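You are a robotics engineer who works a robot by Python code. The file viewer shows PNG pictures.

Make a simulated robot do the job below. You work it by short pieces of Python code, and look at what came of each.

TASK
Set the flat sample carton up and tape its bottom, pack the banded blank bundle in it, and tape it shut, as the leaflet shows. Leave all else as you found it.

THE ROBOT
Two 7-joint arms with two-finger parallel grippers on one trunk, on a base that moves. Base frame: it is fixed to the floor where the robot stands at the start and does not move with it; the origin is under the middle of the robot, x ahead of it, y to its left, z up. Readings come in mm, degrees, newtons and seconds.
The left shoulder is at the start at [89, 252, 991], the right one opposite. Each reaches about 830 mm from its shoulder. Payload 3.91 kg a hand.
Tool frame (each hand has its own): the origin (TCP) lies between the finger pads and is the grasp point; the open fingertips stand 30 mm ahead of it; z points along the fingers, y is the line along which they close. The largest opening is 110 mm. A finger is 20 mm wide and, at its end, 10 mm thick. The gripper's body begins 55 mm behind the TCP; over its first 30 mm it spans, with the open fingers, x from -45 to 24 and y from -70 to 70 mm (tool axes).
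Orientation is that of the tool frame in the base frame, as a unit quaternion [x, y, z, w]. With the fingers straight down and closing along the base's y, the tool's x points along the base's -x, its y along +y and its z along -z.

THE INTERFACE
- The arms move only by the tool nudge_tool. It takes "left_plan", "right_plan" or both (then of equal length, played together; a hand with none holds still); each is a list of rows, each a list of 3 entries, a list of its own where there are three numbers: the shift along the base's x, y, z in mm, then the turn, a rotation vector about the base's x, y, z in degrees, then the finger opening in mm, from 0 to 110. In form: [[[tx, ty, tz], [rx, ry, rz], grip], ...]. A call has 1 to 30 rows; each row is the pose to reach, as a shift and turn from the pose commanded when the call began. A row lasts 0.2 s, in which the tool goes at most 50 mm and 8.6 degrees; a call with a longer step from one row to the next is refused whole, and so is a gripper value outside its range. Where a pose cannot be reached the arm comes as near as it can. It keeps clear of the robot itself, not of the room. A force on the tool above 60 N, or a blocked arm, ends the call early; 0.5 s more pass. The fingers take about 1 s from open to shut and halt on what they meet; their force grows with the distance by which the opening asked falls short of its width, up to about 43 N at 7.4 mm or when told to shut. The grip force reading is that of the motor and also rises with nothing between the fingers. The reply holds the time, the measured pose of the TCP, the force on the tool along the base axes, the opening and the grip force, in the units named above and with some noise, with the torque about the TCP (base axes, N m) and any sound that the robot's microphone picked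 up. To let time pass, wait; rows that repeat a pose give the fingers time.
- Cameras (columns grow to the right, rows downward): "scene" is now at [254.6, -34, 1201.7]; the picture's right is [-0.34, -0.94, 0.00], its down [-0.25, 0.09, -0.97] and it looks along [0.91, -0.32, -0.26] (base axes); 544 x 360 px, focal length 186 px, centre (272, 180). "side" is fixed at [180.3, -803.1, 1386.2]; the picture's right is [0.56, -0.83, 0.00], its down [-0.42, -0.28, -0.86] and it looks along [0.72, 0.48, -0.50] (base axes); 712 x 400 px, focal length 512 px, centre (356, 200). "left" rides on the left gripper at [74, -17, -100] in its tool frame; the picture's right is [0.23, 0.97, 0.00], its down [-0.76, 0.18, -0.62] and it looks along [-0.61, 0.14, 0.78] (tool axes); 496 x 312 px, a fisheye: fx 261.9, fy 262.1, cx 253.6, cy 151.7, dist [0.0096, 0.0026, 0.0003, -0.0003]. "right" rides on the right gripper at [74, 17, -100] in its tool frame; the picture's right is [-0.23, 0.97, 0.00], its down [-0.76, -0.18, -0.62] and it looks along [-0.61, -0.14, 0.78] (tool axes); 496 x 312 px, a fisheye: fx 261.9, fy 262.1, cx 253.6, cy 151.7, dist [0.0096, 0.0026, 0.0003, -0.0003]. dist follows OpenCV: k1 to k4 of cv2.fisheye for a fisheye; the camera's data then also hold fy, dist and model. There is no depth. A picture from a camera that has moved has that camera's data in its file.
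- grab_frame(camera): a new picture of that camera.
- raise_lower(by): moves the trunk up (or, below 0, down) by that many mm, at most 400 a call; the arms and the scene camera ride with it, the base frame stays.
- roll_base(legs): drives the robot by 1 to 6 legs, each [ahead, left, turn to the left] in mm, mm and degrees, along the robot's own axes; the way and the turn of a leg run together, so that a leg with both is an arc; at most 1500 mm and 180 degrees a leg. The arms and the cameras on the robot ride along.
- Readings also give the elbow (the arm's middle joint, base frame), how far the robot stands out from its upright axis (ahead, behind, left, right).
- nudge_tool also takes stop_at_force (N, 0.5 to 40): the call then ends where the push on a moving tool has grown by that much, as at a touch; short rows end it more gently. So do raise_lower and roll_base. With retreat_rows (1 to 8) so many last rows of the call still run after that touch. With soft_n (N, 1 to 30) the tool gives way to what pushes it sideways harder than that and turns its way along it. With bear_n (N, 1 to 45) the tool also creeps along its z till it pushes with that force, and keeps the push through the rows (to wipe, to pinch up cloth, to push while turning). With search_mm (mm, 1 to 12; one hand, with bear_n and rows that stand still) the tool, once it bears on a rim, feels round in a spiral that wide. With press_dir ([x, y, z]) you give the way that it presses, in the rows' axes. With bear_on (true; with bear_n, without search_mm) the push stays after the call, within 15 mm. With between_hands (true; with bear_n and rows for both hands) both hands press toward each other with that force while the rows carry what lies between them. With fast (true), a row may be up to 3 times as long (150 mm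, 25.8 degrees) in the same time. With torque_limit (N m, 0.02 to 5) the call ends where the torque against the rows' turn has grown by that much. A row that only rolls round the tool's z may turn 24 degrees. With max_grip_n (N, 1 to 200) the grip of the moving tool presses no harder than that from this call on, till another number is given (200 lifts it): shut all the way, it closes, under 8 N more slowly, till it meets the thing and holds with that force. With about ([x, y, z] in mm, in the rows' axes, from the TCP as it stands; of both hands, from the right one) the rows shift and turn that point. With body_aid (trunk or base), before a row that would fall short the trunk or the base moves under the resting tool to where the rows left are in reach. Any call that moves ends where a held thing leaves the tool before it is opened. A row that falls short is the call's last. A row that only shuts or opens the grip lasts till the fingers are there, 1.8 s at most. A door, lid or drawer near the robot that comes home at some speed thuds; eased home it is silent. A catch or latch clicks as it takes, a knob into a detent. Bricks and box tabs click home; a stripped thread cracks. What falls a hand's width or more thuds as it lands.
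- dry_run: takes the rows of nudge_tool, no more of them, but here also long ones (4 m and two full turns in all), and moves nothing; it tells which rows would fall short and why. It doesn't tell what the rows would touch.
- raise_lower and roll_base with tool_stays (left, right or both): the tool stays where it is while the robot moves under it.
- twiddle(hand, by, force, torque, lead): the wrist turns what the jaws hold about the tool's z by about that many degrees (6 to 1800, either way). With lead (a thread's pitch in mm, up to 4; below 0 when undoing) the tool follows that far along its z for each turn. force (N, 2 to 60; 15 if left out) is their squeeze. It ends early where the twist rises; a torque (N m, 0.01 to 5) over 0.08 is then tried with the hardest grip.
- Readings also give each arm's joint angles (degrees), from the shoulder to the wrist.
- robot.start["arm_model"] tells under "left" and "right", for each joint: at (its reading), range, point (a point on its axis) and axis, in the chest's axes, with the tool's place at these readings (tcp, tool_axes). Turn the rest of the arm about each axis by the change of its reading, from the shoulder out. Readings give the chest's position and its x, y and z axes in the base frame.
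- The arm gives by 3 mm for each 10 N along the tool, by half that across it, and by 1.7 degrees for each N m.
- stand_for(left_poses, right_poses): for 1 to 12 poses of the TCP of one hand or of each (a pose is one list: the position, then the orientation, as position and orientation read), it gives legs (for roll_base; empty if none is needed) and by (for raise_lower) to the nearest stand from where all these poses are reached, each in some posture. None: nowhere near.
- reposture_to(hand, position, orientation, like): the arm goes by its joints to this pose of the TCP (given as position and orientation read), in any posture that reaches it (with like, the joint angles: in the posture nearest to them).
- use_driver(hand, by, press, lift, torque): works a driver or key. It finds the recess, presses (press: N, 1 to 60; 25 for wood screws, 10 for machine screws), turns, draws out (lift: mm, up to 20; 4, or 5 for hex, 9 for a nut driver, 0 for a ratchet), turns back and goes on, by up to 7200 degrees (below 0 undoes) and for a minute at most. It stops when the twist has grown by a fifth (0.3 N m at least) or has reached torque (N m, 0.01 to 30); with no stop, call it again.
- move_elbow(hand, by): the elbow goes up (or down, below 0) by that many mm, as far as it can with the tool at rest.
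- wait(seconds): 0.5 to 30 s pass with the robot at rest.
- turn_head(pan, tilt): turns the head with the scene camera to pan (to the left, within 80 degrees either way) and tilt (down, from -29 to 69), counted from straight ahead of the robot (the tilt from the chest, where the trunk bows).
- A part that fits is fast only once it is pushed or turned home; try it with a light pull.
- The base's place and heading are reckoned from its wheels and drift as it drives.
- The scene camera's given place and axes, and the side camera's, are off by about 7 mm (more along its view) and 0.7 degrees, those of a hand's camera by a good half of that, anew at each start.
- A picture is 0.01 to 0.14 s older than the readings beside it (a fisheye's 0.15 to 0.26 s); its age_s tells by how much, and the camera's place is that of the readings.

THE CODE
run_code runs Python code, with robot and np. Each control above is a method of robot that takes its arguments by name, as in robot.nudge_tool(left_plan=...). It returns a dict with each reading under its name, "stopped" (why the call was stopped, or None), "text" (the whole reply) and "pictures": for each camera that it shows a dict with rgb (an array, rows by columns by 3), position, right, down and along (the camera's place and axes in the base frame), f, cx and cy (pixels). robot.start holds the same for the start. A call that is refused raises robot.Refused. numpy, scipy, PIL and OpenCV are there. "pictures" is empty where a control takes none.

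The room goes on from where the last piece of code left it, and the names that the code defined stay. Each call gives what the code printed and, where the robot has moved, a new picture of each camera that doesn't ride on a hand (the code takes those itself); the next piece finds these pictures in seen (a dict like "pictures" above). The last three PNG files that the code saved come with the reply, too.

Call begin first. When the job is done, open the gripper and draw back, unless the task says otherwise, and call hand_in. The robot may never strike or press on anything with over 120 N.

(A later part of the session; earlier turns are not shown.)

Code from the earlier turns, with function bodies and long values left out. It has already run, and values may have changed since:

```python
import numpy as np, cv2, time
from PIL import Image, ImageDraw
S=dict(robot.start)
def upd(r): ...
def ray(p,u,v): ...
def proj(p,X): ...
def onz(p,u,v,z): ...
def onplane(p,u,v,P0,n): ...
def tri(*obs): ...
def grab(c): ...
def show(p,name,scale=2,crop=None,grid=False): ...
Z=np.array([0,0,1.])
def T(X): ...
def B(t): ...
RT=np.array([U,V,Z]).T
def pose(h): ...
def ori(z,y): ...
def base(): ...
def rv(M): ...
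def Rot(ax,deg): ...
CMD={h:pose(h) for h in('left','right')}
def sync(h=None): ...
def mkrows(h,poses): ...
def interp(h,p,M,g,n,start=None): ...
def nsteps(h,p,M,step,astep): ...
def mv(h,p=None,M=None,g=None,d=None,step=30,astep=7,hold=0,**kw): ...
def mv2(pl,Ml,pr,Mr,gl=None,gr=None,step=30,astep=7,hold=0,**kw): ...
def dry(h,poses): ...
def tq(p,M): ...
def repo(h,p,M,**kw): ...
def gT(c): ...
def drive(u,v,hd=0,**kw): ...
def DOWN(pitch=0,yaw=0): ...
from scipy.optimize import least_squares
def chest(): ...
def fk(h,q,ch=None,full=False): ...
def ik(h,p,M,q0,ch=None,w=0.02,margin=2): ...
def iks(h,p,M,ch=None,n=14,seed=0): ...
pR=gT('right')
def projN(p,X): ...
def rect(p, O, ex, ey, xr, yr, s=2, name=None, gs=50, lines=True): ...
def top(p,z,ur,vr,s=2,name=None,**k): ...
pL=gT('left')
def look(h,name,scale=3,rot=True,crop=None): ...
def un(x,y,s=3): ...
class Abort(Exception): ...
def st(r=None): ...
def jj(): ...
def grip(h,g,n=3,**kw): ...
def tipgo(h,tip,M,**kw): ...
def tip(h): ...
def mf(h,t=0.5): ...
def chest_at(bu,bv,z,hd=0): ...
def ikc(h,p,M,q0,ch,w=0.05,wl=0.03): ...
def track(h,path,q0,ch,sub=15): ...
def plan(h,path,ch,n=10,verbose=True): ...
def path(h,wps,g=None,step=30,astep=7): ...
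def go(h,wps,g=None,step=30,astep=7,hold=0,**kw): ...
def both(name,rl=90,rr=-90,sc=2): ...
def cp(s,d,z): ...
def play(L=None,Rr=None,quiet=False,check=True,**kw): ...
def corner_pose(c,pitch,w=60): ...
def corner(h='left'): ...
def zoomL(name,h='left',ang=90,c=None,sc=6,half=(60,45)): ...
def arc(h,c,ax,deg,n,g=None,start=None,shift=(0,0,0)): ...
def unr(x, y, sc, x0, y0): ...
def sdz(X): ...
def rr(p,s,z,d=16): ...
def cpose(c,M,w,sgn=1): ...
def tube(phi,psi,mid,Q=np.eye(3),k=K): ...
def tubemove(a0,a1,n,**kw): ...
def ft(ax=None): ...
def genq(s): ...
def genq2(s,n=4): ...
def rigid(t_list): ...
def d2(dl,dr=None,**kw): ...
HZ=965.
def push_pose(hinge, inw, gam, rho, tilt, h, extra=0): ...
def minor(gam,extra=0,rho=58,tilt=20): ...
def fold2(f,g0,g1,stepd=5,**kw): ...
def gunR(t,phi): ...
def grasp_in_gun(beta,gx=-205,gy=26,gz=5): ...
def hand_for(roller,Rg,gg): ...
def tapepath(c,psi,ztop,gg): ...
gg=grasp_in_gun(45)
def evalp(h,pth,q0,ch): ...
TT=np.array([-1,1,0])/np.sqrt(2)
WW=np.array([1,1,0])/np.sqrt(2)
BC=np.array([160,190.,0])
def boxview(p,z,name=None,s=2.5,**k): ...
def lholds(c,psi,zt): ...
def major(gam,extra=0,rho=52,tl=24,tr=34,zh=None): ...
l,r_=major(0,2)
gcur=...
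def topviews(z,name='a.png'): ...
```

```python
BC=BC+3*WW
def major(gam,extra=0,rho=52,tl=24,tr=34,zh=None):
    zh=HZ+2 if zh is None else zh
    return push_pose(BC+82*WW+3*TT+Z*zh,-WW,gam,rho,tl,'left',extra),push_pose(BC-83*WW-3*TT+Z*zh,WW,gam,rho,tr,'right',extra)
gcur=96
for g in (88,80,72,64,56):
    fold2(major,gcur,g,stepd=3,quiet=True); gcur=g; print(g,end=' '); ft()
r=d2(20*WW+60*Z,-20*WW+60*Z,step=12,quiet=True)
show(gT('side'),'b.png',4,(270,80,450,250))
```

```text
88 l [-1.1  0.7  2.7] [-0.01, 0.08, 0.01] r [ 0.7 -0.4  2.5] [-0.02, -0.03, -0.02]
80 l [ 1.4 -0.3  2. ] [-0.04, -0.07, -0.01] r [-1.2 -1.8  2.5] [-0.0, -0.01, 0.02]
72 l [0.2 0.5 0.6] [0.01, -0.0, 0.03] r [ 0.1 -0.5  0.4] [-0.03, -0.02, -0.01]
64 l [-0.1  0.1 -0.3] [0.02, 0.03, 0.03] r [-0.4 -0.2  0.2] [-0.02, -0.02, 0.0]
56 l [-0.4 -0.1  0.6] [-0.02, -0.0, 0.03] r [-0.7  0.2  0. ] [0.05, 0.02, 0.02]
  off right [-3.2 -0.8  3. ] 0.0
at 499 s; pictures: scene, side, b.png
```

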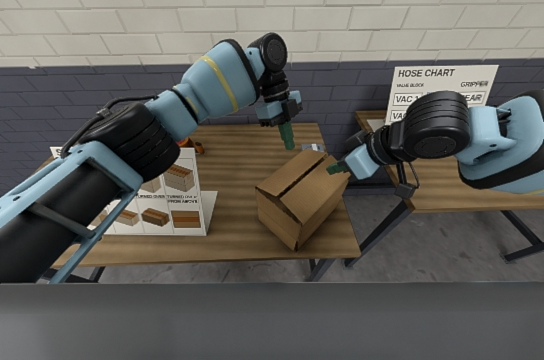

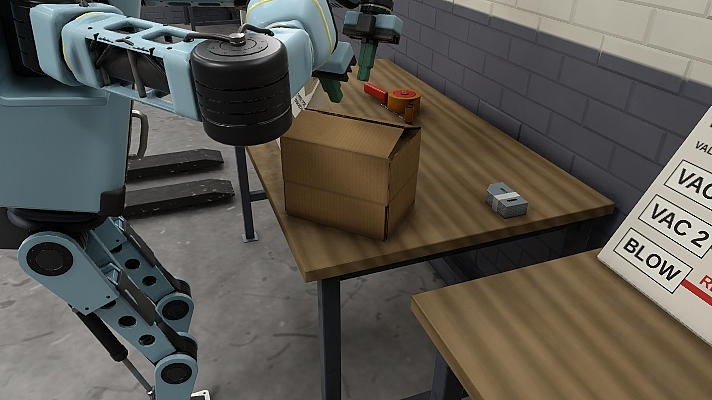

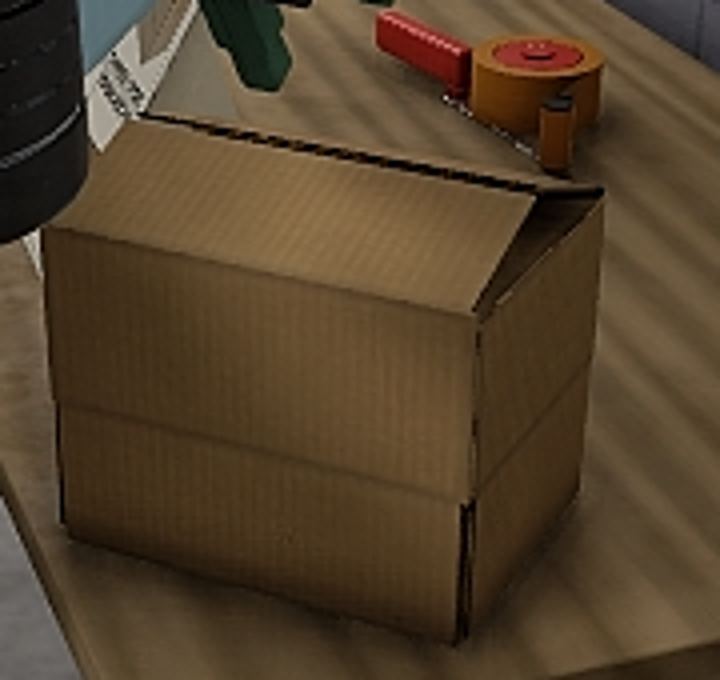

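```python
r=mv2((140,560,1170),DOWN(20,-70),(30,0,1150),DOWN(25,30),gl=70,gr=70,quiet=True); jj()
GH_R=Rot(Z,-78)@np.eye(3); GH_P=np.array([501,619.5,809])
pg,Mg=hand_for(GH_P,GH_R,gg); print(pg,rv(Mg@DOWN(45,-78).T))
def seg_leaf(a_,b_):
    # least distance of a segment to the leaflet (a wedge u 85..272, v 500..930, top at u=238 z=1052)
    P=np.linspace(a_,b_,25); Q=np.array([[u,v,z] for v in np.linspace(500,930,23) for u,z in [(85+153*k,780+272*k) for k in np.linspace(0,1,9)]+[(260,850)]])
    return np.min(np.linalg.norm(P[:,None]-Q[None],axis=2))
def leafclear(h,q,ch=None):
    P,M,pts=fk(h,q,ch,True); return round(min(seg_leaf(pts[1],pts[3]),seg_leaf(pts[3],pts[5]),seg_leaf(pts[5],P)))
for bu,bv,cz in ((-150,800,1200),(-150,900,1200),(-150,900,1150),(-150,980,1170)):
    ch=chest_at(bu,bv,cz); e,m,o=evalp('left',[(pg+[-60,200,300],Mg),(pg+[0,50,150],Mg),(pg,Mg)],np.array(S['left_joint angles']),ch)
    print(bu,bv,cz,e,m,[leafclear('left',x[0],ch) for x in o],o[-1][0],o[-1][2])
```

```text
qL [98.3, 56.1, -58.9, 104.9, 100.3, -96.3, -19.9] [ -92.5  807.7 1214.7] qR [108.6, 80.6, -71.0, 138.4, 94.5, -82.1, 29.8] [-209.4 -283.5 1239.5]
[483.8 825.4 814. ] [ 0.  0. -0.]
-150 800 1200 0.1 33 [218, 180, 125] [ 76.7   9.6 -61.5  43.8  92.9 -54.4 -65.8] [ 182.8 1081.6 1020.7]
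-150 900 1200 0.6 15 [218, 196, 122] [ 81.2  -8.  -62.3  23.2  93.6 -50.6 -69.8] [ 189.6 1079.5 1046.8]
-150 900 1150 0.1 26 [218, 204, 170] [ 86.3   2.5 -65.2  49.   85.5 -52.4 -49.1] [ 209.9 1139.5  986.5]
-150 980 1170 8.0 3 [218, 207, 130] [ 89.3 -20.  -62.   12.2  92.4 -48.3 -67.5] [ 190.  1093.4 1049.3]
at 502 s; pictures: scene, side
```

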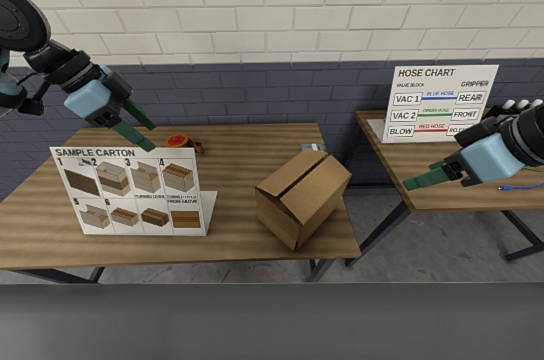

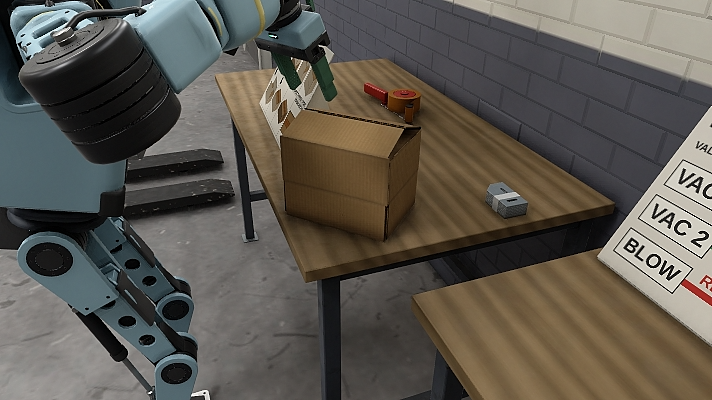

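```python
r=drive(-330,860); r=drive(-165,860); st()
r=go('left',[((420,1080,1120),DOWN(35,-75)),(pg+[0,40,130],Mg)],g=70,hold=2); jj(); print(chest()[0],leafclear('left',S['left_joint angles']))
pl=look('left','a.png',2)
top(pl,824,(400,620),(590,950),3,'b.png',gs=20,lines=False)
```

```text
base [-337.6  845.6    0.4] None
base [-169.6  858.3    0.3] None
L [ 301.2 1125.9 1169.9] z [0.12, -0.33, -0.94] y [0.94, 0.34, -0.0] F [0.4 0.1 0.5] w 70.2 g 0.1
R [ 192.6  566.4 1151.1] z [0.37, 0.21, -0.9] y [-0.5, 0.87, -0.0] F [0.3 0.7 0.1] w 69.6 g 0.1
  >> left_mean force: [0.3, -0.41, -0.61]
  >> right_mean force: [0.24, -0.12, -0.32]
  >> stops so far: 1
L [484.2 865.  943.9] z [0.15, -0.69, -0.71] y [0.98, 0.21, -0.0] F [ 0.1  0.7 -0.1] w 70.2 g 0.1
R [ 193.2  567.3 1149.5] z [0.37, 0.21, -0.9] y [-0.5, 0.87, -0.0] F [ 1.3 -0.1  0.9] w 69.6 g 0.1
qL [82.0, 6.7, -61.5, 41.6, 93.4, -60.9, -59.6] [ 175.6 1123.8 1103.9] qR [108.6, 80.5, -71.1, 138.4, 94.4, -82.2, 29.9] [ -47.2  284.6 1237. ]
[-152.   859.8 1230.5] 159
at 513 s; pictures: scene, side, a.png, b.png
```

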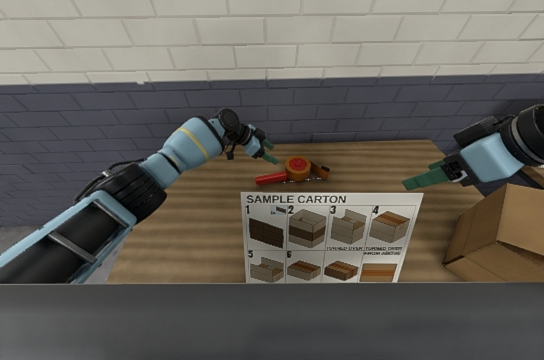

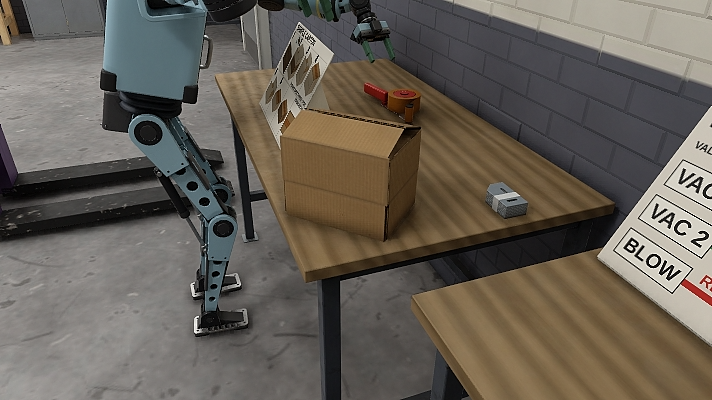

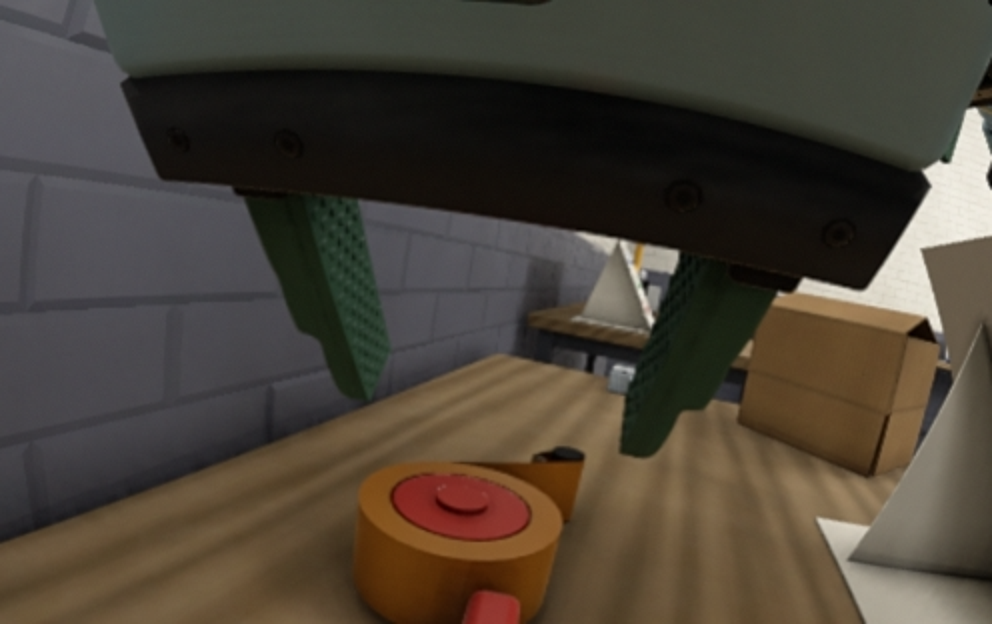

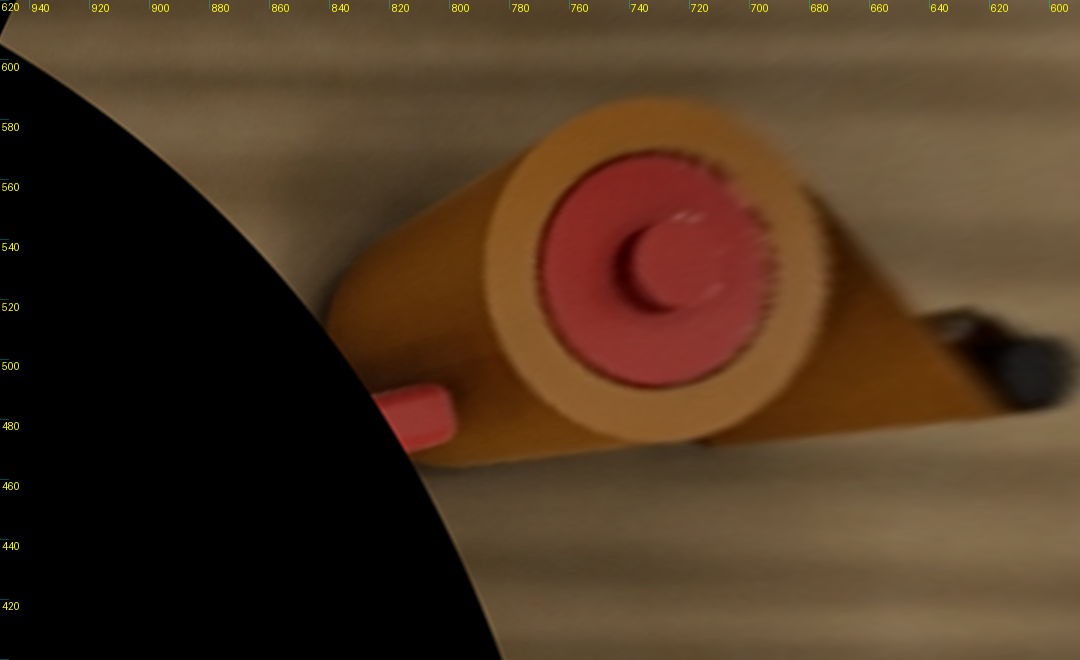

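```python
r=upd(robot.raise_lower(by=-25)); sync()
r=mv('left',(450,850,960),DOWN(-3,-78),hold=2,quiet=True); pA=gT('left'); print(leafclear('left',S['left_joint angles']))
r=mv('left',(455,925,900),DOWN(5,-78),hold=2,quiet=True); pBb=gT('left'); print(leafclear('left',S['left_joint angles']))
W=Image.new('RGB',(1080,1320)); W.paste(top(pA,824,(400,620),(590,950),3,gs=20,lines=False),(0,0)); W.paste(top(pBb,824,(400,620),(590,950),3,gs=20,lines=False),(0,660)); W.save('a.png')
```

```text
off left [1.1 2.1 4.4] 0.3
100
122
at 518 s; pictures: scene, side, a.png
```

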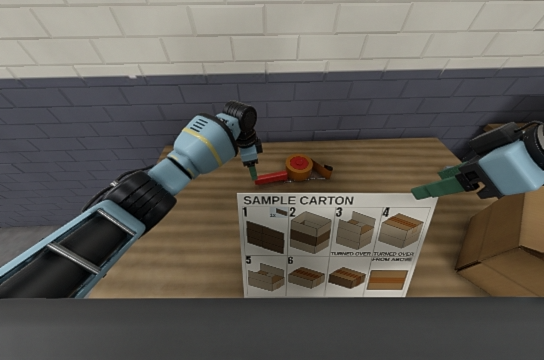

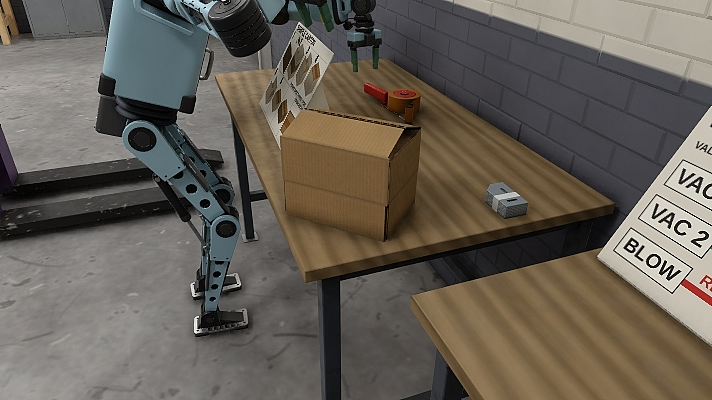

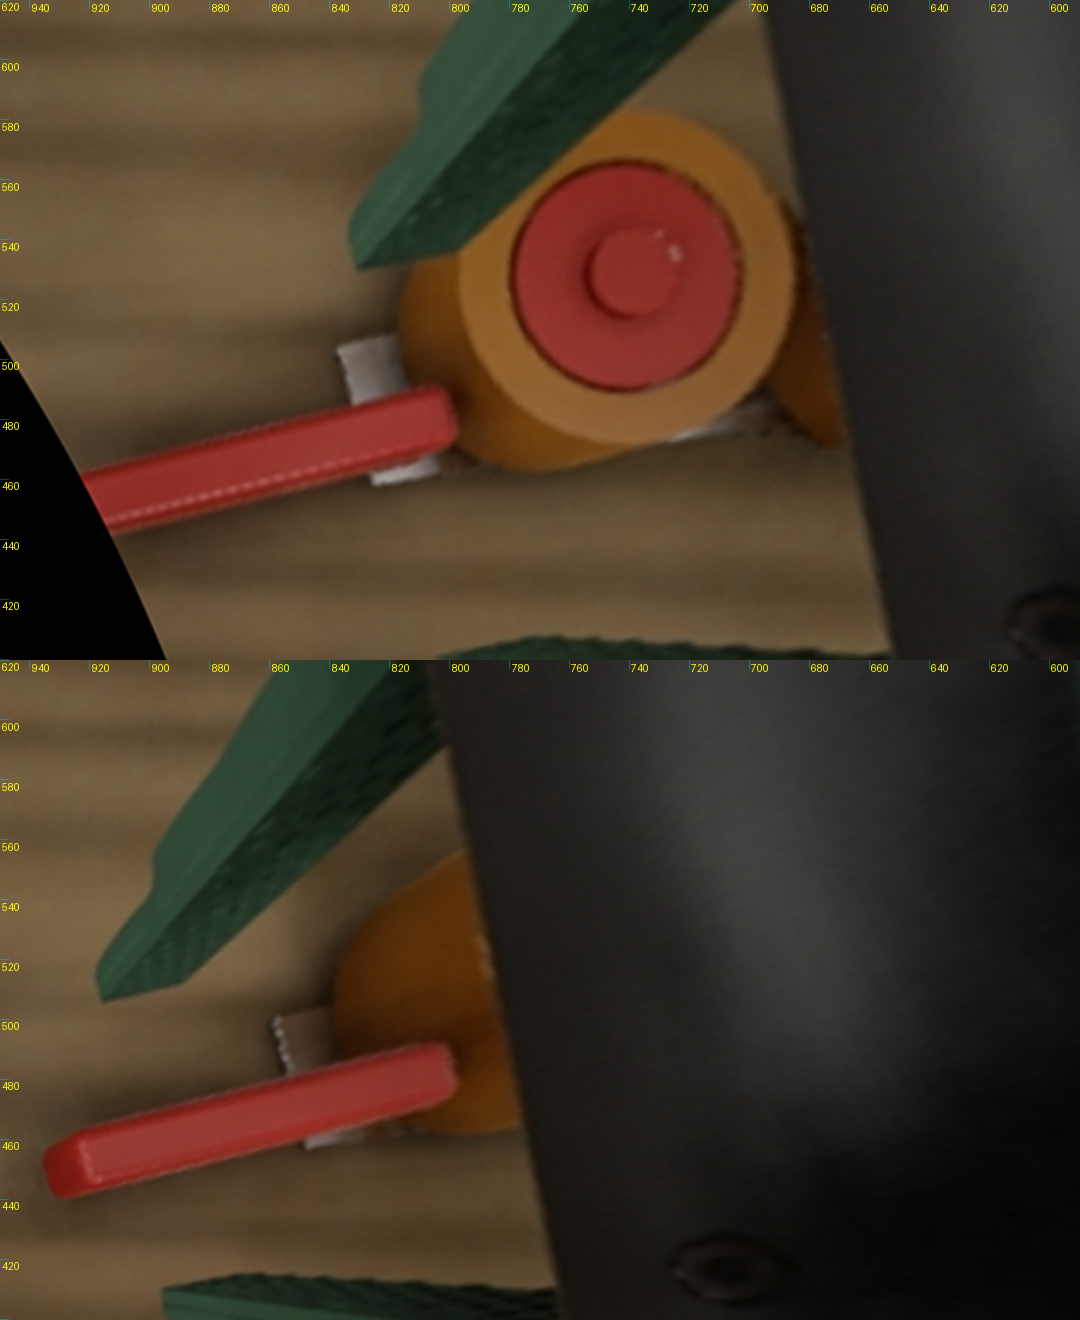

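```python
Mg=DOWN(45,-77.3); pg=np.array([475,837,816.])
r=go('left',[(pg+[0,25,90],Mg),(pg+[0,0,40],Mg)],g=56,hold=1,quiet=True); print(leafclear('left',S['left_joint angles']))
pl=look('left','a.png',2)
r=mv('left',pg,step=5,stop_at_force=4)
if r['stopped']: raise Abort('stop')
r=grip('left',0); GUN_HOME=(CMD['left'][0].copy(),CMD['left'][1].copy(),base(),S['left_joint angles'])
p_in0=gT('left')
r=mv('left',d=(0,0,40),step=5,hold=3,quiet=True); ft()
p_in1=look('left','b.png',2)
```

```text
117
  >> stops so far: 1
L [473.9 835.3 816.3] z [0.16, -0.69, -0.7] y [0.97, 0.22, -0.0] F [ 0.5  0.3 -0.3] w 56.0 g 0.1
R [ 193.3  566.7 1125.2] z [0.37, 0.21, -0.9] y [-0.5, 0.87, 0.0] F [-0.1  0.2 -1.2] w 69.6 g 0.0
  >> left_mean force: [0.19, 0.55, 0.08]
  >> right_mean force: [-0.12, -0.03, 0.18]
  >> stops so far: 1
L [474.  835.7 816. ] z [0.16, -0.69, -0.7] y [0.97, 0.23, 0.0] F [-0.4 -0.1  0.7] w 21.8 g 42.5
R [ 193.2  566.8 1125.2] z [0.37, 0.21, -0.9] y [-0.5, 0.87, 0.0] F [-0.1 -0.3  0.8] w 69.6 g 0.0
l [ 0.3 -0.2 -4.1] [0.34, 0.23, 0.01] r [ 0.3 -0.   0. ] [-0.0, -0.01, 0.04]
at 526 s; pictures: scene, side, a.png, b.png
```

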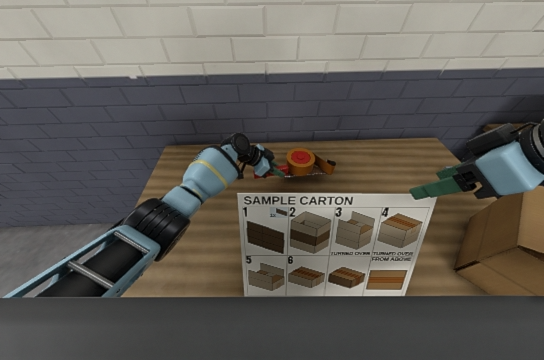

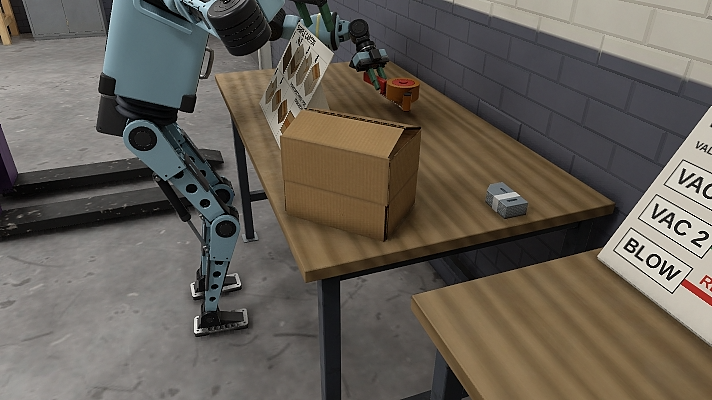

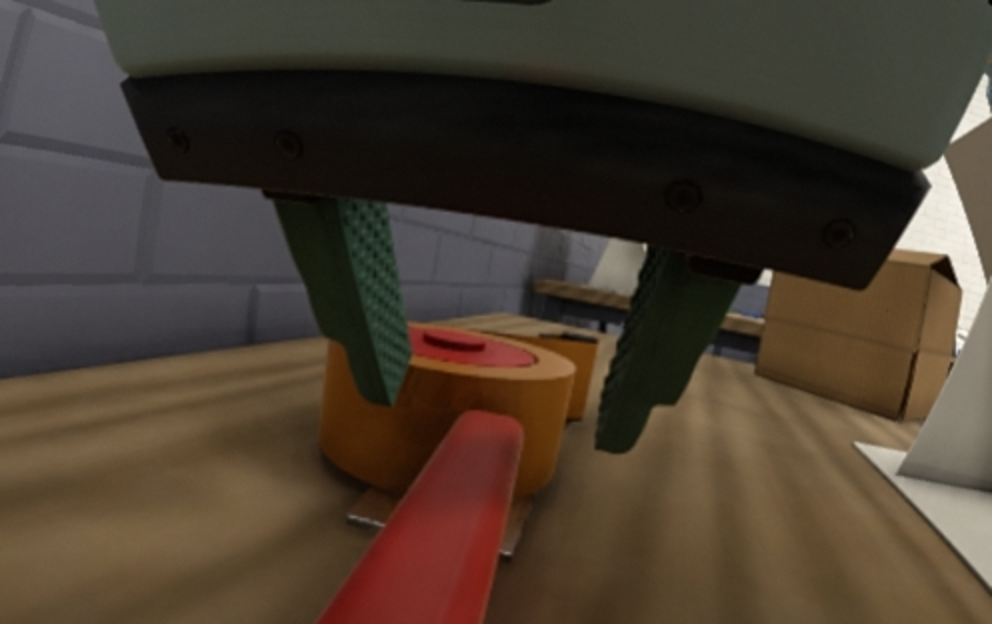

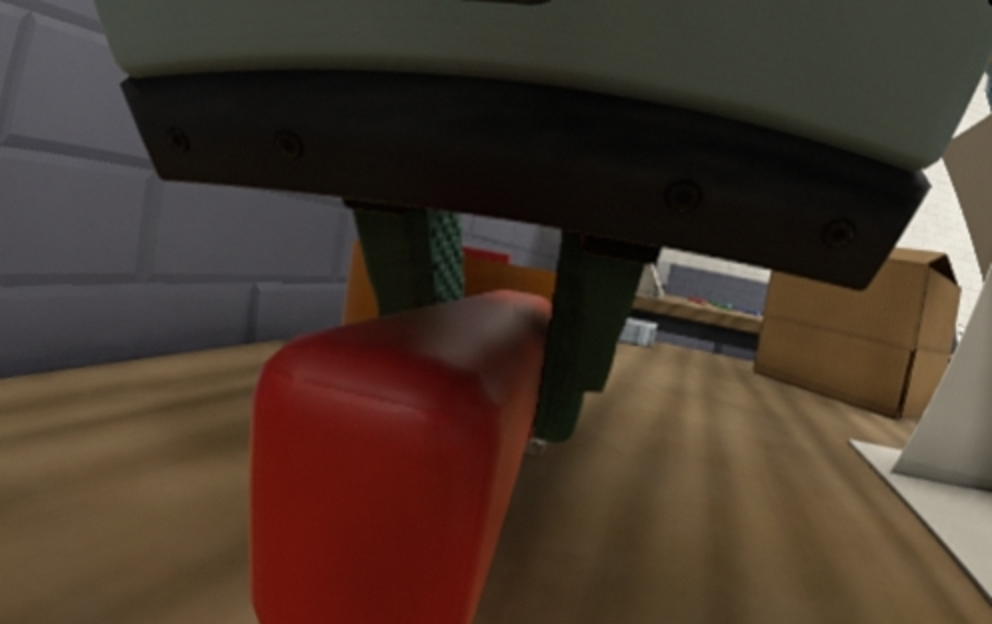

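```python
print(np.abs(p_in0['rgb'][:120,250:370].astype(int)-p_in1['rgb'][:120,250:370]).mean())
ps=np.array([130,1150,816.]); Ms=DOWN(45,15)
for bu,bv in ((-420,860),(-420,950)):
    e,m,o=evalp('left',[(ps+[0,0,80],Ms),(ps,Ms)],np.array(S['left_joint angles']),chest_at(bu,bv,1205)); print('L',bu,bv,e,m,o[-1][0],o[-1][2])
for bu,bv in ((-420,1150),(-420,1250)):
    res=plan('right',[(ps+[0,0,80],Ms),(ps,Ms)],chest_at(bu,bv,1205),verbose=False)
    for e,m,o in res[:2]: print('R',bu,bv,round(e,1),round(m),o[-1][0],o[-1][2],leafclear('right',o[-1][0],chest_at(bu,bv,1205)))
r=go('left',[(pg+[0,30,90],Mg),((440,1170,920),DOWN(45,-60))],step=20,astep=5,quiet=True); jj(); print(leafclear('left',S['left_joint angles']))
r=go('left',[((380,1180,920),Ms)],step=20,astep=5); jj(); print(leafclear('left',S['left_joint angles']))
```

```text
4.88824074074074
L -420 860 0.0 32 [ 29.9  17.4 -15.5 102.3  -4.8 -69.2  35. ] [-288.8 1204.1  888.4]
L -420 950 0.0 25 [ 30.4   3.2 -17.9 100.3 -18.2 -71.6  34.1] [-283.7 1211.1  876.5]
R -420 1150 0.0 30 [ 48.9   7.4 -52.4  89.2  -0.9 -66.   41.5] [-195.1  878.6  916.4] 212
R -420 1150 0.1 7 [  99.9    9.8 -122.4   89.1 -156.6   53.9  -76. ] [ -48.9  866.  1125.7] 212
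R -420 1250 0.0 35 [ 37.7  12.6 -34.4  98.5   4.  -64.   23.5] [-248.8  941.9  893.4] 212
R -420 1250 0.0 32 [  94.9   28.6 -115.2   98.5   16.4  -51.6   94.5] [ -81.7  862.7 1107.7] 212
qL [57.2, 35.1, -17.6, 75.8, 75.9, -78.2, -53.3] [  68.7 1296.   997.5] qR [80.3, 77.5, -34.3, 140.6, 93.7, -90.2, 31.2] [ -29.2  286.7 1175.6]
307
  >> stops so far: 1
L [ 379.1 1180.3  919. ] z [0.68, 0.17, -0.71] y [-0.26, 0.97, -0.01] F [ 0.2 -0.6 -4.8] w 21.8 g 43.6
R [ 193.   566.7 1124.6] z [0.37, 0.21, -0.9] y [-0.5, 0.87, 0.0] F [ 0.3 -0.9 -0.7] w 69.6 g 0.0
qL [36.8, 25.7, -13.4, 114.3, 6.9, -85.1, 34.1] [  -8.  1249.3  914.3] qR [80.6, 77.4, -34.2, 140.6, 93.8, -90.3, 31.3] [ -29.2  289.7 1175.6]
216
at 534 s; pictures: scene, side
```

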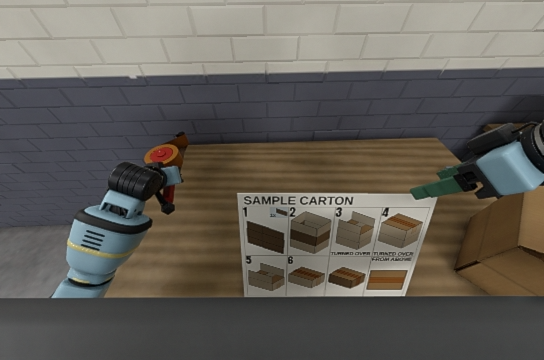

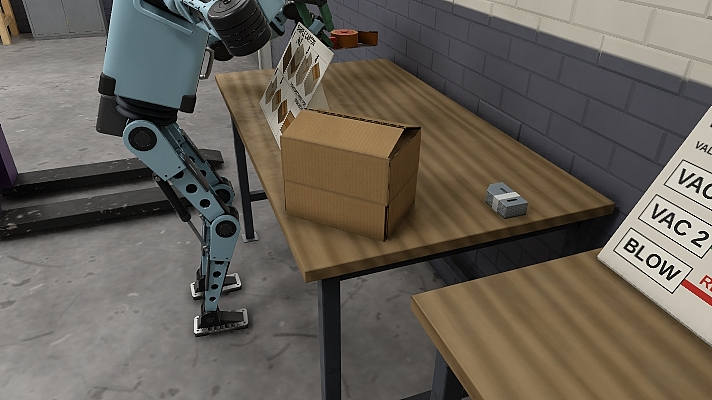

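```python
r=drive(-420,860); jj()
r=go('left',[(ps+[0,0,25],Ms)],step=15,quiet=True); jj()
r=mv('left',ps+[0,0,-4],step=1.5,stop_at_force=3.5,hold=0); ft()
r=grip('left',56,quiet=True)
r=mv('left',d=(-10,0,90),step=12,quiet=True)
r=go('left',[((60,1250,1100),DOWN(20,-40))],quiet=True); jj()
```

```text
base [-418.6  854.5    0.5] None
qL [36.7, 25.8, -13.8, 114.3, 6.2, -84.7, 34.1] [-259.1 1255.8  915.5] qR [80.5, 77.4, -34.2, 140.6, 93.8, -90.3, 31.3] [-280.9  288.1 1175.7]
qL [32.5, 20.8, -18.5, 105.8, -2.2, -73.7, 37.8] [-277.9 1222.9  900.4] qR [80.5, 77.4, -34.2, 140.6, 93.8, -90.3, 31.3] [-280.9  288.1 1175.7]
STOPPED: stopped in row 19 (left hand): the force on the tool changed by as much as was asked; the commanded pose now l
  >> stops so far: 1
L [ 130.1 1151.5  816.7] z [0.69, 0.18, -0.7] y [-0.26, 0.97, -0.0] F [ 0.3  0.3 -2.9] w 21.8 g 43.4
R [ -58.9  569.8 1124.4] z [0.37, 0.21, -0.9] y [-0.5, 0.87, 0.0] F [-0.2 -0.1 -0.6] w 69.6 g 0.1
l [ 0.6 -0.3 -2.5] [-0.12, 0.3, -0.05] r [-0.3  0.6  0.2] [-0.03, -0.02, 0.0]
qL [70.8, 59.9, -22.6, 105.7, 81.8, -105.4, -8.1] [-220.4 1397.1 1106.7] qR [80.2, 77.5, -34.4, 140.6, 93.6, -90.1, 31.2] [-280.2  287.9 1177.9]
at 549 s; pictures: scene, side
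```

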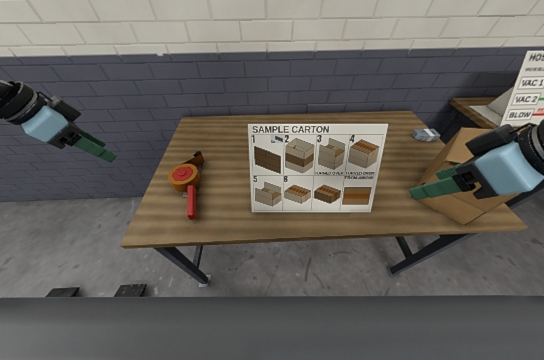

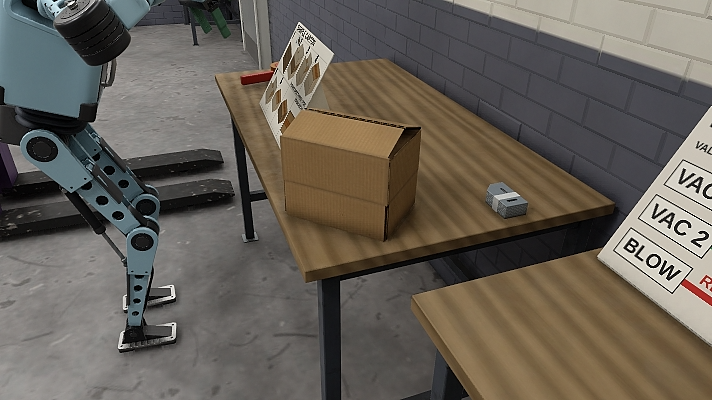

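```python
r=drive(-420,1200)
NOM={'left':dict(position=np.array([74,-17,-100.])),'right':dict(position=np.array([74,17,-100.]))}
def toolcam(h,p):
    P,M=pose(h); q=dict(p); q['position']=M.T@(p['position']-P)
    for k in('right','down','along'): q[k]=M.T@p[k]
    return q
TC={h:toolcam(h,gT(h)) for h in('left','right')}
print(TC['left']['position'],TC['right']['position'])
W=Image.new('RGB',(1400,1000))
for j,(h,p) in enumerate((('left',pL),('right',pR))):
    for i,sg in enumerate((-1,1)):
        pts=[proj(TC[h],(sx*10,sg*55,30)) for sx in (1,-1)]; c=np.round(np.mean(pts,0)).astype(int)
        x0,y0=c[0]-35,c[1]-25
        im=Image.fromarray(p['rgb']).crop((x0,y0,x0+70,y0+50)).resize((700,500),Image.BICUBIC); d=ImageDraw.Draw(im)
        for q in pts: x,y=(q-[x0,y0])*10; d.ellipse([x-4,y-4,x+4,y+4],outline=(255,0,0))
        W.paste(im,(700*i,500*j)); print(h,sg,x0,y0,np.array(pts))
W.save('a.png')
```

```text
base [-413.9 1203.6   -0.4] None
[  73.4  -17.4 -101.1] [  72.9   16.  -101.1]
left -1 126 69 [[161.3  78.7]
 [159.8 109.3]]
left 1 305 105 [[346.  117.3]
 [333.4 143. ]]
right -1 134 104 [[162.3 116.5]
 [174.8 142.4]]
right 1 313 69 [[347.6  78.2]
 [349.  108.8]]
at 552 s; pictures: scene, side, a.png
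```

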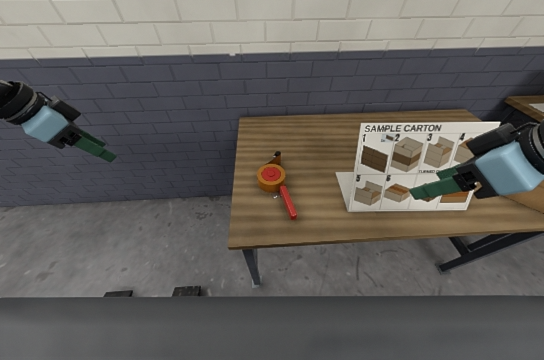

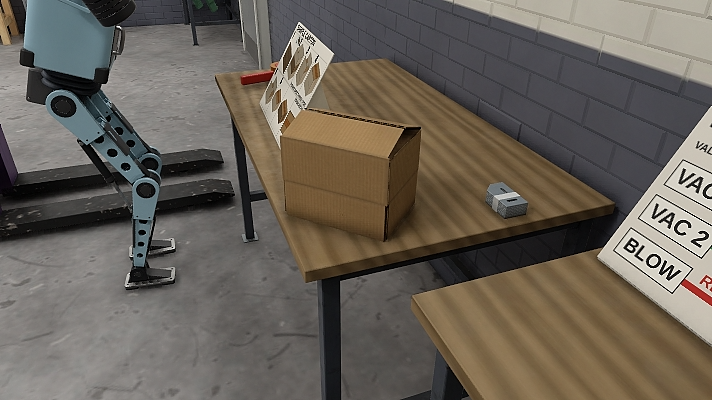

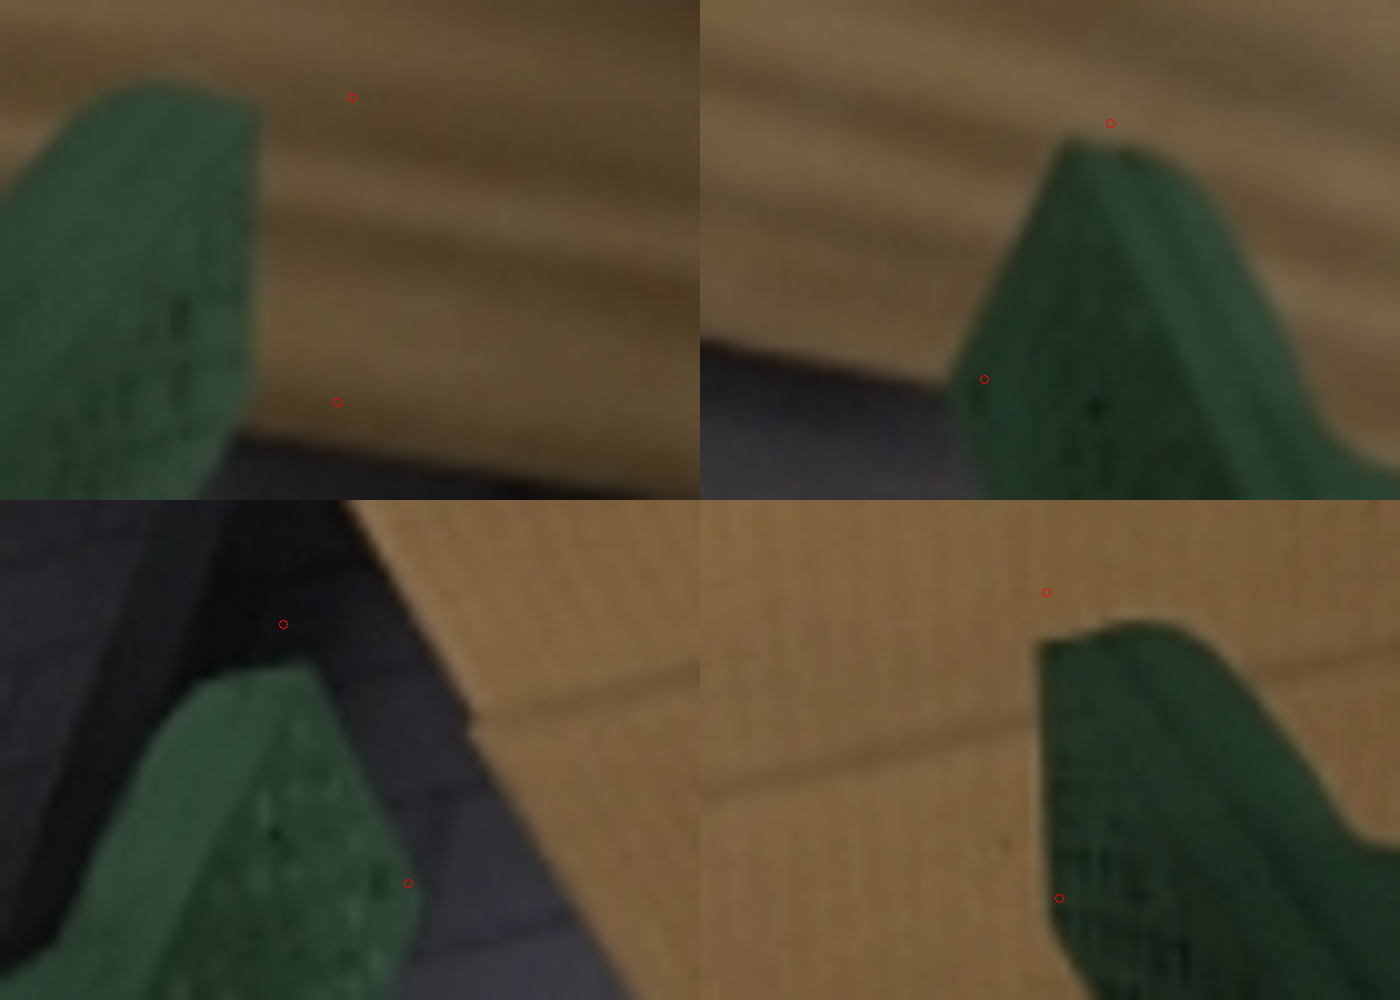

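```python
OBS={'left':[(151.8,79.5),(150.8,108.5),(341.8,119),(329.8,143.3)],'right':[(164.7,120.3),(176,144),(346.8,83.3),(348.3,110.5)]}
CORR={}
for h in OBS:
    q=dict(TC[h]); 
    def f(x):
        q['position']=NOM[h]['position']+x[:3]
        return np.r_[np.concatenate([proj(q,(sx*x[3],sg*55,30))-np.array(o) for (sg,sx),o in zip([(-1,1),(-1,-1),(1,1),(1,-1)],OBS[h])]),0.05*x[:3]]
    s=least_squares(f,[0,0,0,10]); CORR[h]=s.x[:3]; print(h,s.x,np.round(s.fun[:8],1))
def gT(c):
    p=dict(grab(c)); p['position']=T(p['position'])
    for k in('right','down','along'): p[k]=RT.T@p[k]
    if c in CORR: p['position']=p['position']+pose(c)[1]@CORR[c]
    return p
r=go('right',[((60,1050,1100),DOWN(10,15)),((150,1150,1000),DOWN(-5,15))],hold=2,quiet=True); jj(); print(leafclear('right',S['right_joint angles']))
g1=gT('right')
r=mv('right',(240,1180,950),DOWN(-5,15),hold=2,quiet=True); print(leafclear('right',S['right_joint angles'])); g2=gT('right')
gx=np.array([np.cos(np.radians(15)),np.sin(np.radians(15)),0]); gy=np.cross(Z,gx); G0=np.array([130,1151,0.])
W=Image.new('RGB',(1400,1200))
for i,p in enumerate((g1,g2)): W.paste(rect(p,G0+834*Z,gx,gy,(-100,250),(100,-50),4,gs=10,lines=False),(0,600*i))
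W.save('a.png')
```

```text
left [-1.7  4.   2.9  9.3] [-0.1  0.3  0.1  0.2 -0.  -0.4  0.1 -0.2]
right [ 1.6 -0.7 -2.2  9.2] [ 0.   0.1 -0.  -0.2  0.2 -0.1 -0.2  0.2]
  off right [ 0.5 -4.4  0. ] 0.2
qL [70.6, 59.8, -22.5, 105.9, 81.6, -105.4, -8.0] [-210.7 1737.3 1108.8] qR [103.3, 10.0, -80.1, 64.8, 83.6, -99.0, 39.0] [ -41.5  922.  1167.6]
223
Traceback (most recent call last):
  File "code85", line 17, in <module>
    r=mv('right',(240,1180,950),DOWN(-5,15),hold=2,quiet=True); print(leafclear('right',S['right_joint angles'])); g2=gT('right')
  File "code6", line 41, in mv
    return play(**{('L' if h=='left' else 'Rr'):x},**kw)
  File "code39", line 11, in play
    if 'fall short' in t: raise Abort(t)
                          ^^^^^^^^^^^^^^
Abort: right hand would fall short: row 3, 4, 5, 6 (row 3: the arm is stretched; short by 5.0 mm and 0.0 degrees; no clear posture reaches the last pose from here; it does with the base 100.0 mm ahead and 0.0 to the left; it does with the tool turned by [-11.0, -28.0, 0.0] degrees about the base axes; with body_aid the robot looks for a place from which the rows are in reach)
at 556 s; pictures: scene, side
```

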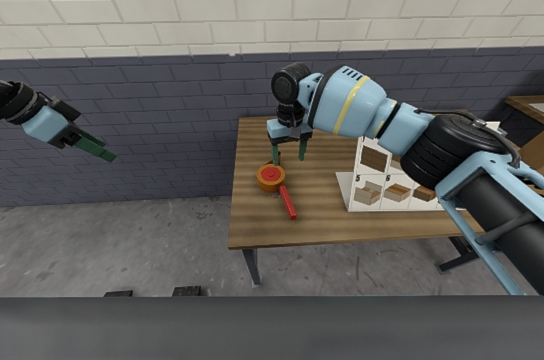

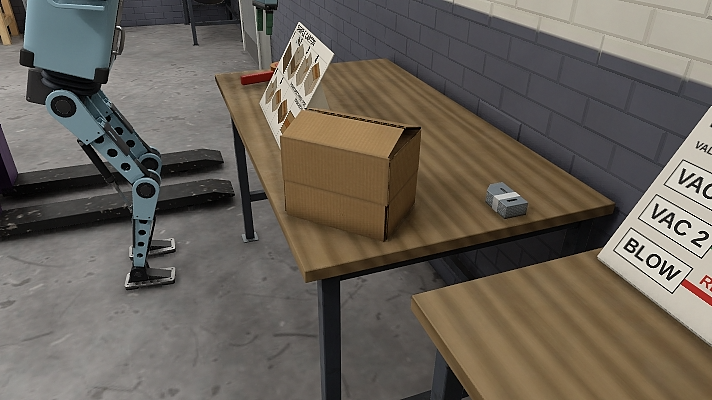

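```python
r=mv('right',(100,1135,1000),DOWN(0,15),g=110,hold=3,quiet=True); g1=gT('right')
r=mv('right',(255,1165,930),DOWN(15,15),hold=2,quiet=True); print(leafclear('right',S['right_joint angles'])); g2=gT('right')
gx=np.array([np.cos(np.radians(15)),np.sin(np.radians(15)),0]); gy=np.cross(Z,gx); G0=np.array([130,1151,0.])
W=Image.new('RGB',(1400,1200))
for i,(p,z) in enumerate(((g1,824),(g2,834))): W.paste(rect(p,G0+z*Z,gx,gy,(-100,250),(100,-50),4,gs=10,lines=False),(0,600*i))
W.save('a.png')
```

```text
212
at 559 s; pictures: scene, side, a.png
```

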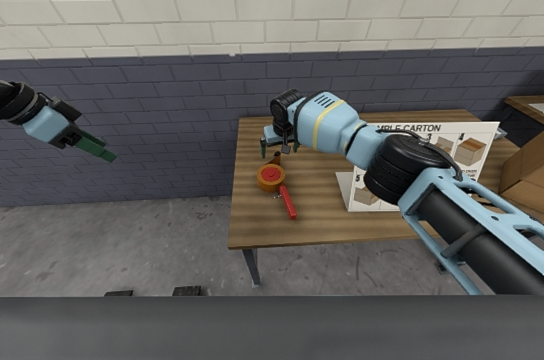

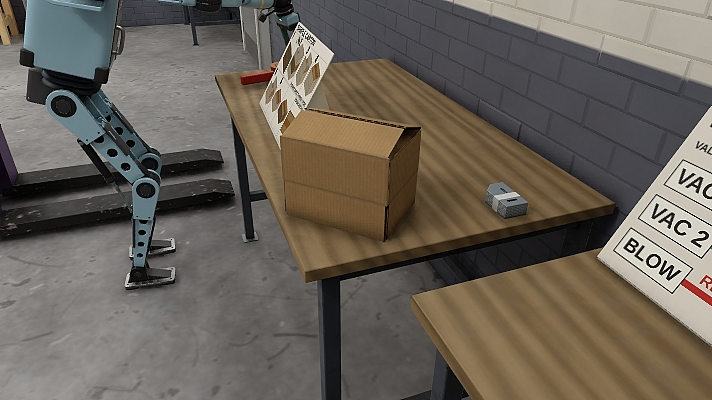

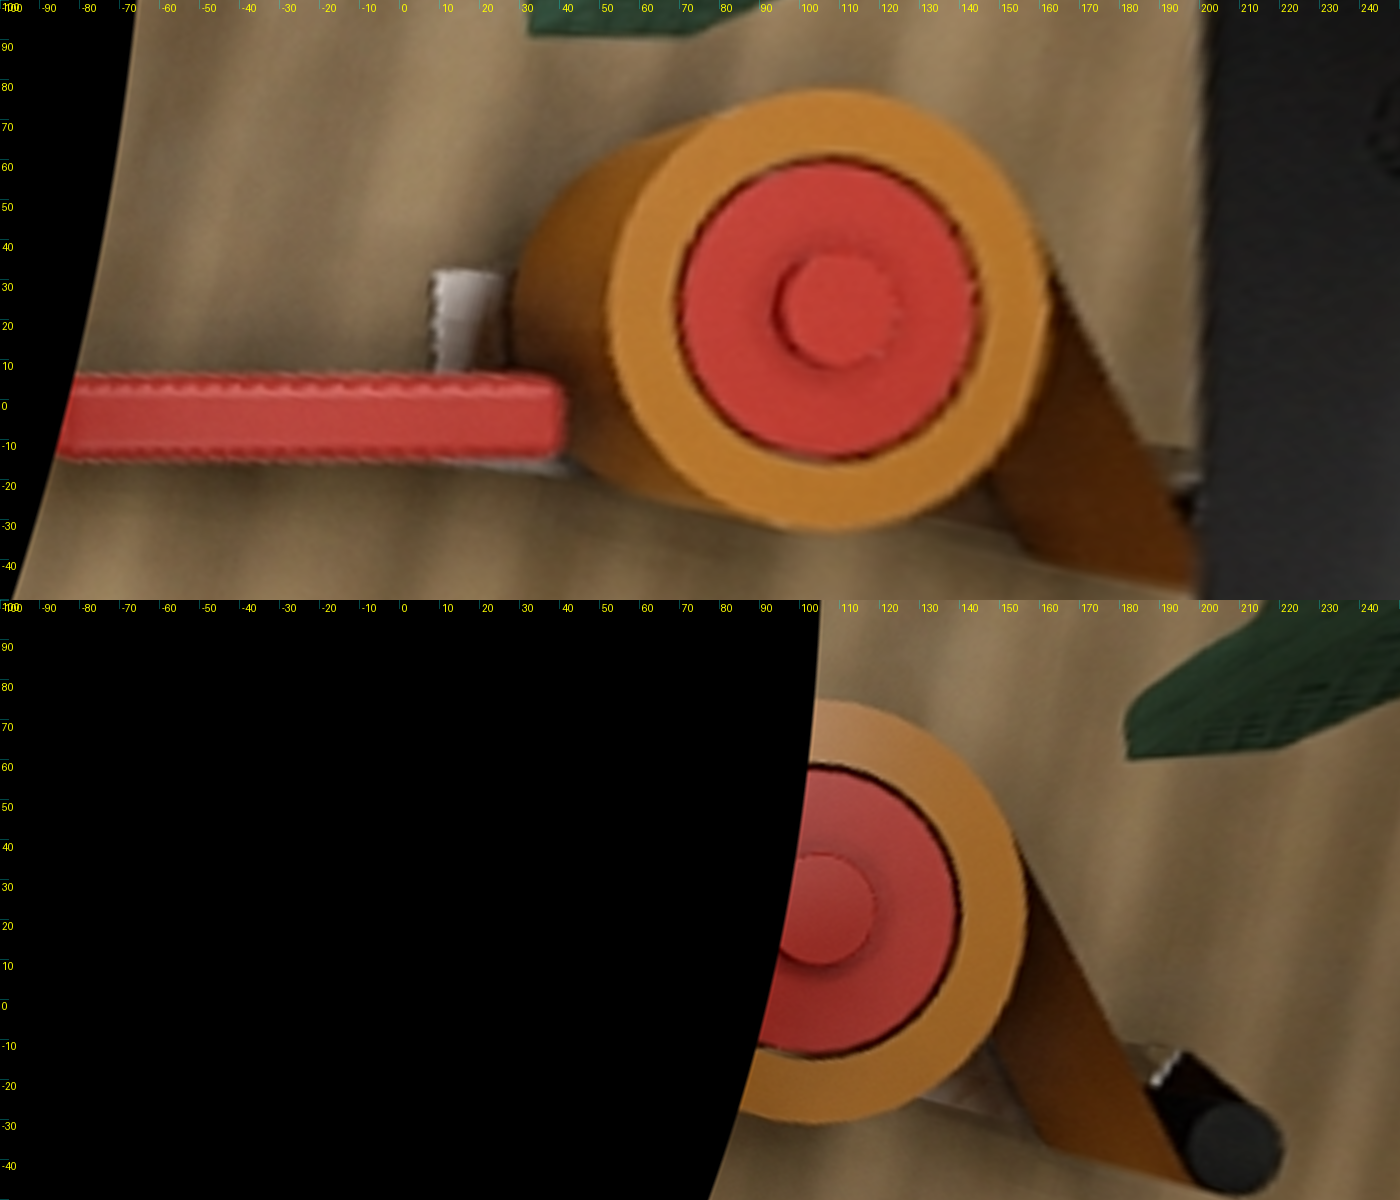

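```python
Mg=DOWN(45,15); pg=G0+11*gx-4.5*gy+816*Z
r=go('right',[(pg+[-10,0,100],Mg),(pg+[0,0,40],Mg)],g=56,hold=1,quiet=True); jj()
look('right','a.png',1.5)
r=mv('right',pg,step=5,stop_at_force=4)
if r['stopped']: raise Abort('stop')
r=grip('right',0,quiet=True); print(S['right_width'],mf('right'))
P_,M_=pose('right'); Rg0=np.array([gx,gy,Z]).T; roller0=G0+207.7*gx-37.3*gy+809*Z
gg=(Rg0.T@(P_-roller0),Rg0.T@M_); print(gg[0]); gg=(np.array([gg[0][0],32.8,gg[0][2]]),grasp_in_gun(45)[1])
ref0=gT('right'); STAGE=(pg.copy(),Mg.copy(),base())
r=mv('right',d=(0,0,60),step=6,hold=3,quiet=True); ft()
ref1=look('right','b.png',1.5)
```

```text
qL [70.8, 59.9, -22.4, 105.9, 81.7, -105.5, -7.9] [-210.  1737.1 1111.4] qR [83.5, 26.1, -93.1, 98.3, 20.1, -61.2, 75.7] [ -93.   834.6 1057.5]
  >> stops so far: 1
L [  69.4 1588.3 1101.6] z [0.26, -0.22, -0.94] y [0.65, 0.76, 0.0] F [ 0.1 -0.8 -0.2] w 55.9 g 0.0
R [ 141.4 1150.2  815.6] z [0.68, 0.19, -0.71] y [-0.26, 0.96, 0.0] F [-0.3  0.3 -0.4] w 55.9 g 0.0
21.8 [ 0.8 -0.3  0.6]
[-197.2   34.3    5. ]
l [ 0.2 -0.1 -0.1] [-0.03, -0.03, -0.01] r [ 0.2 -0.4 -3.9] [-0.18, 0.3, 0.01]
at 568 s; pictures: scene, side, a.png, b.png
```

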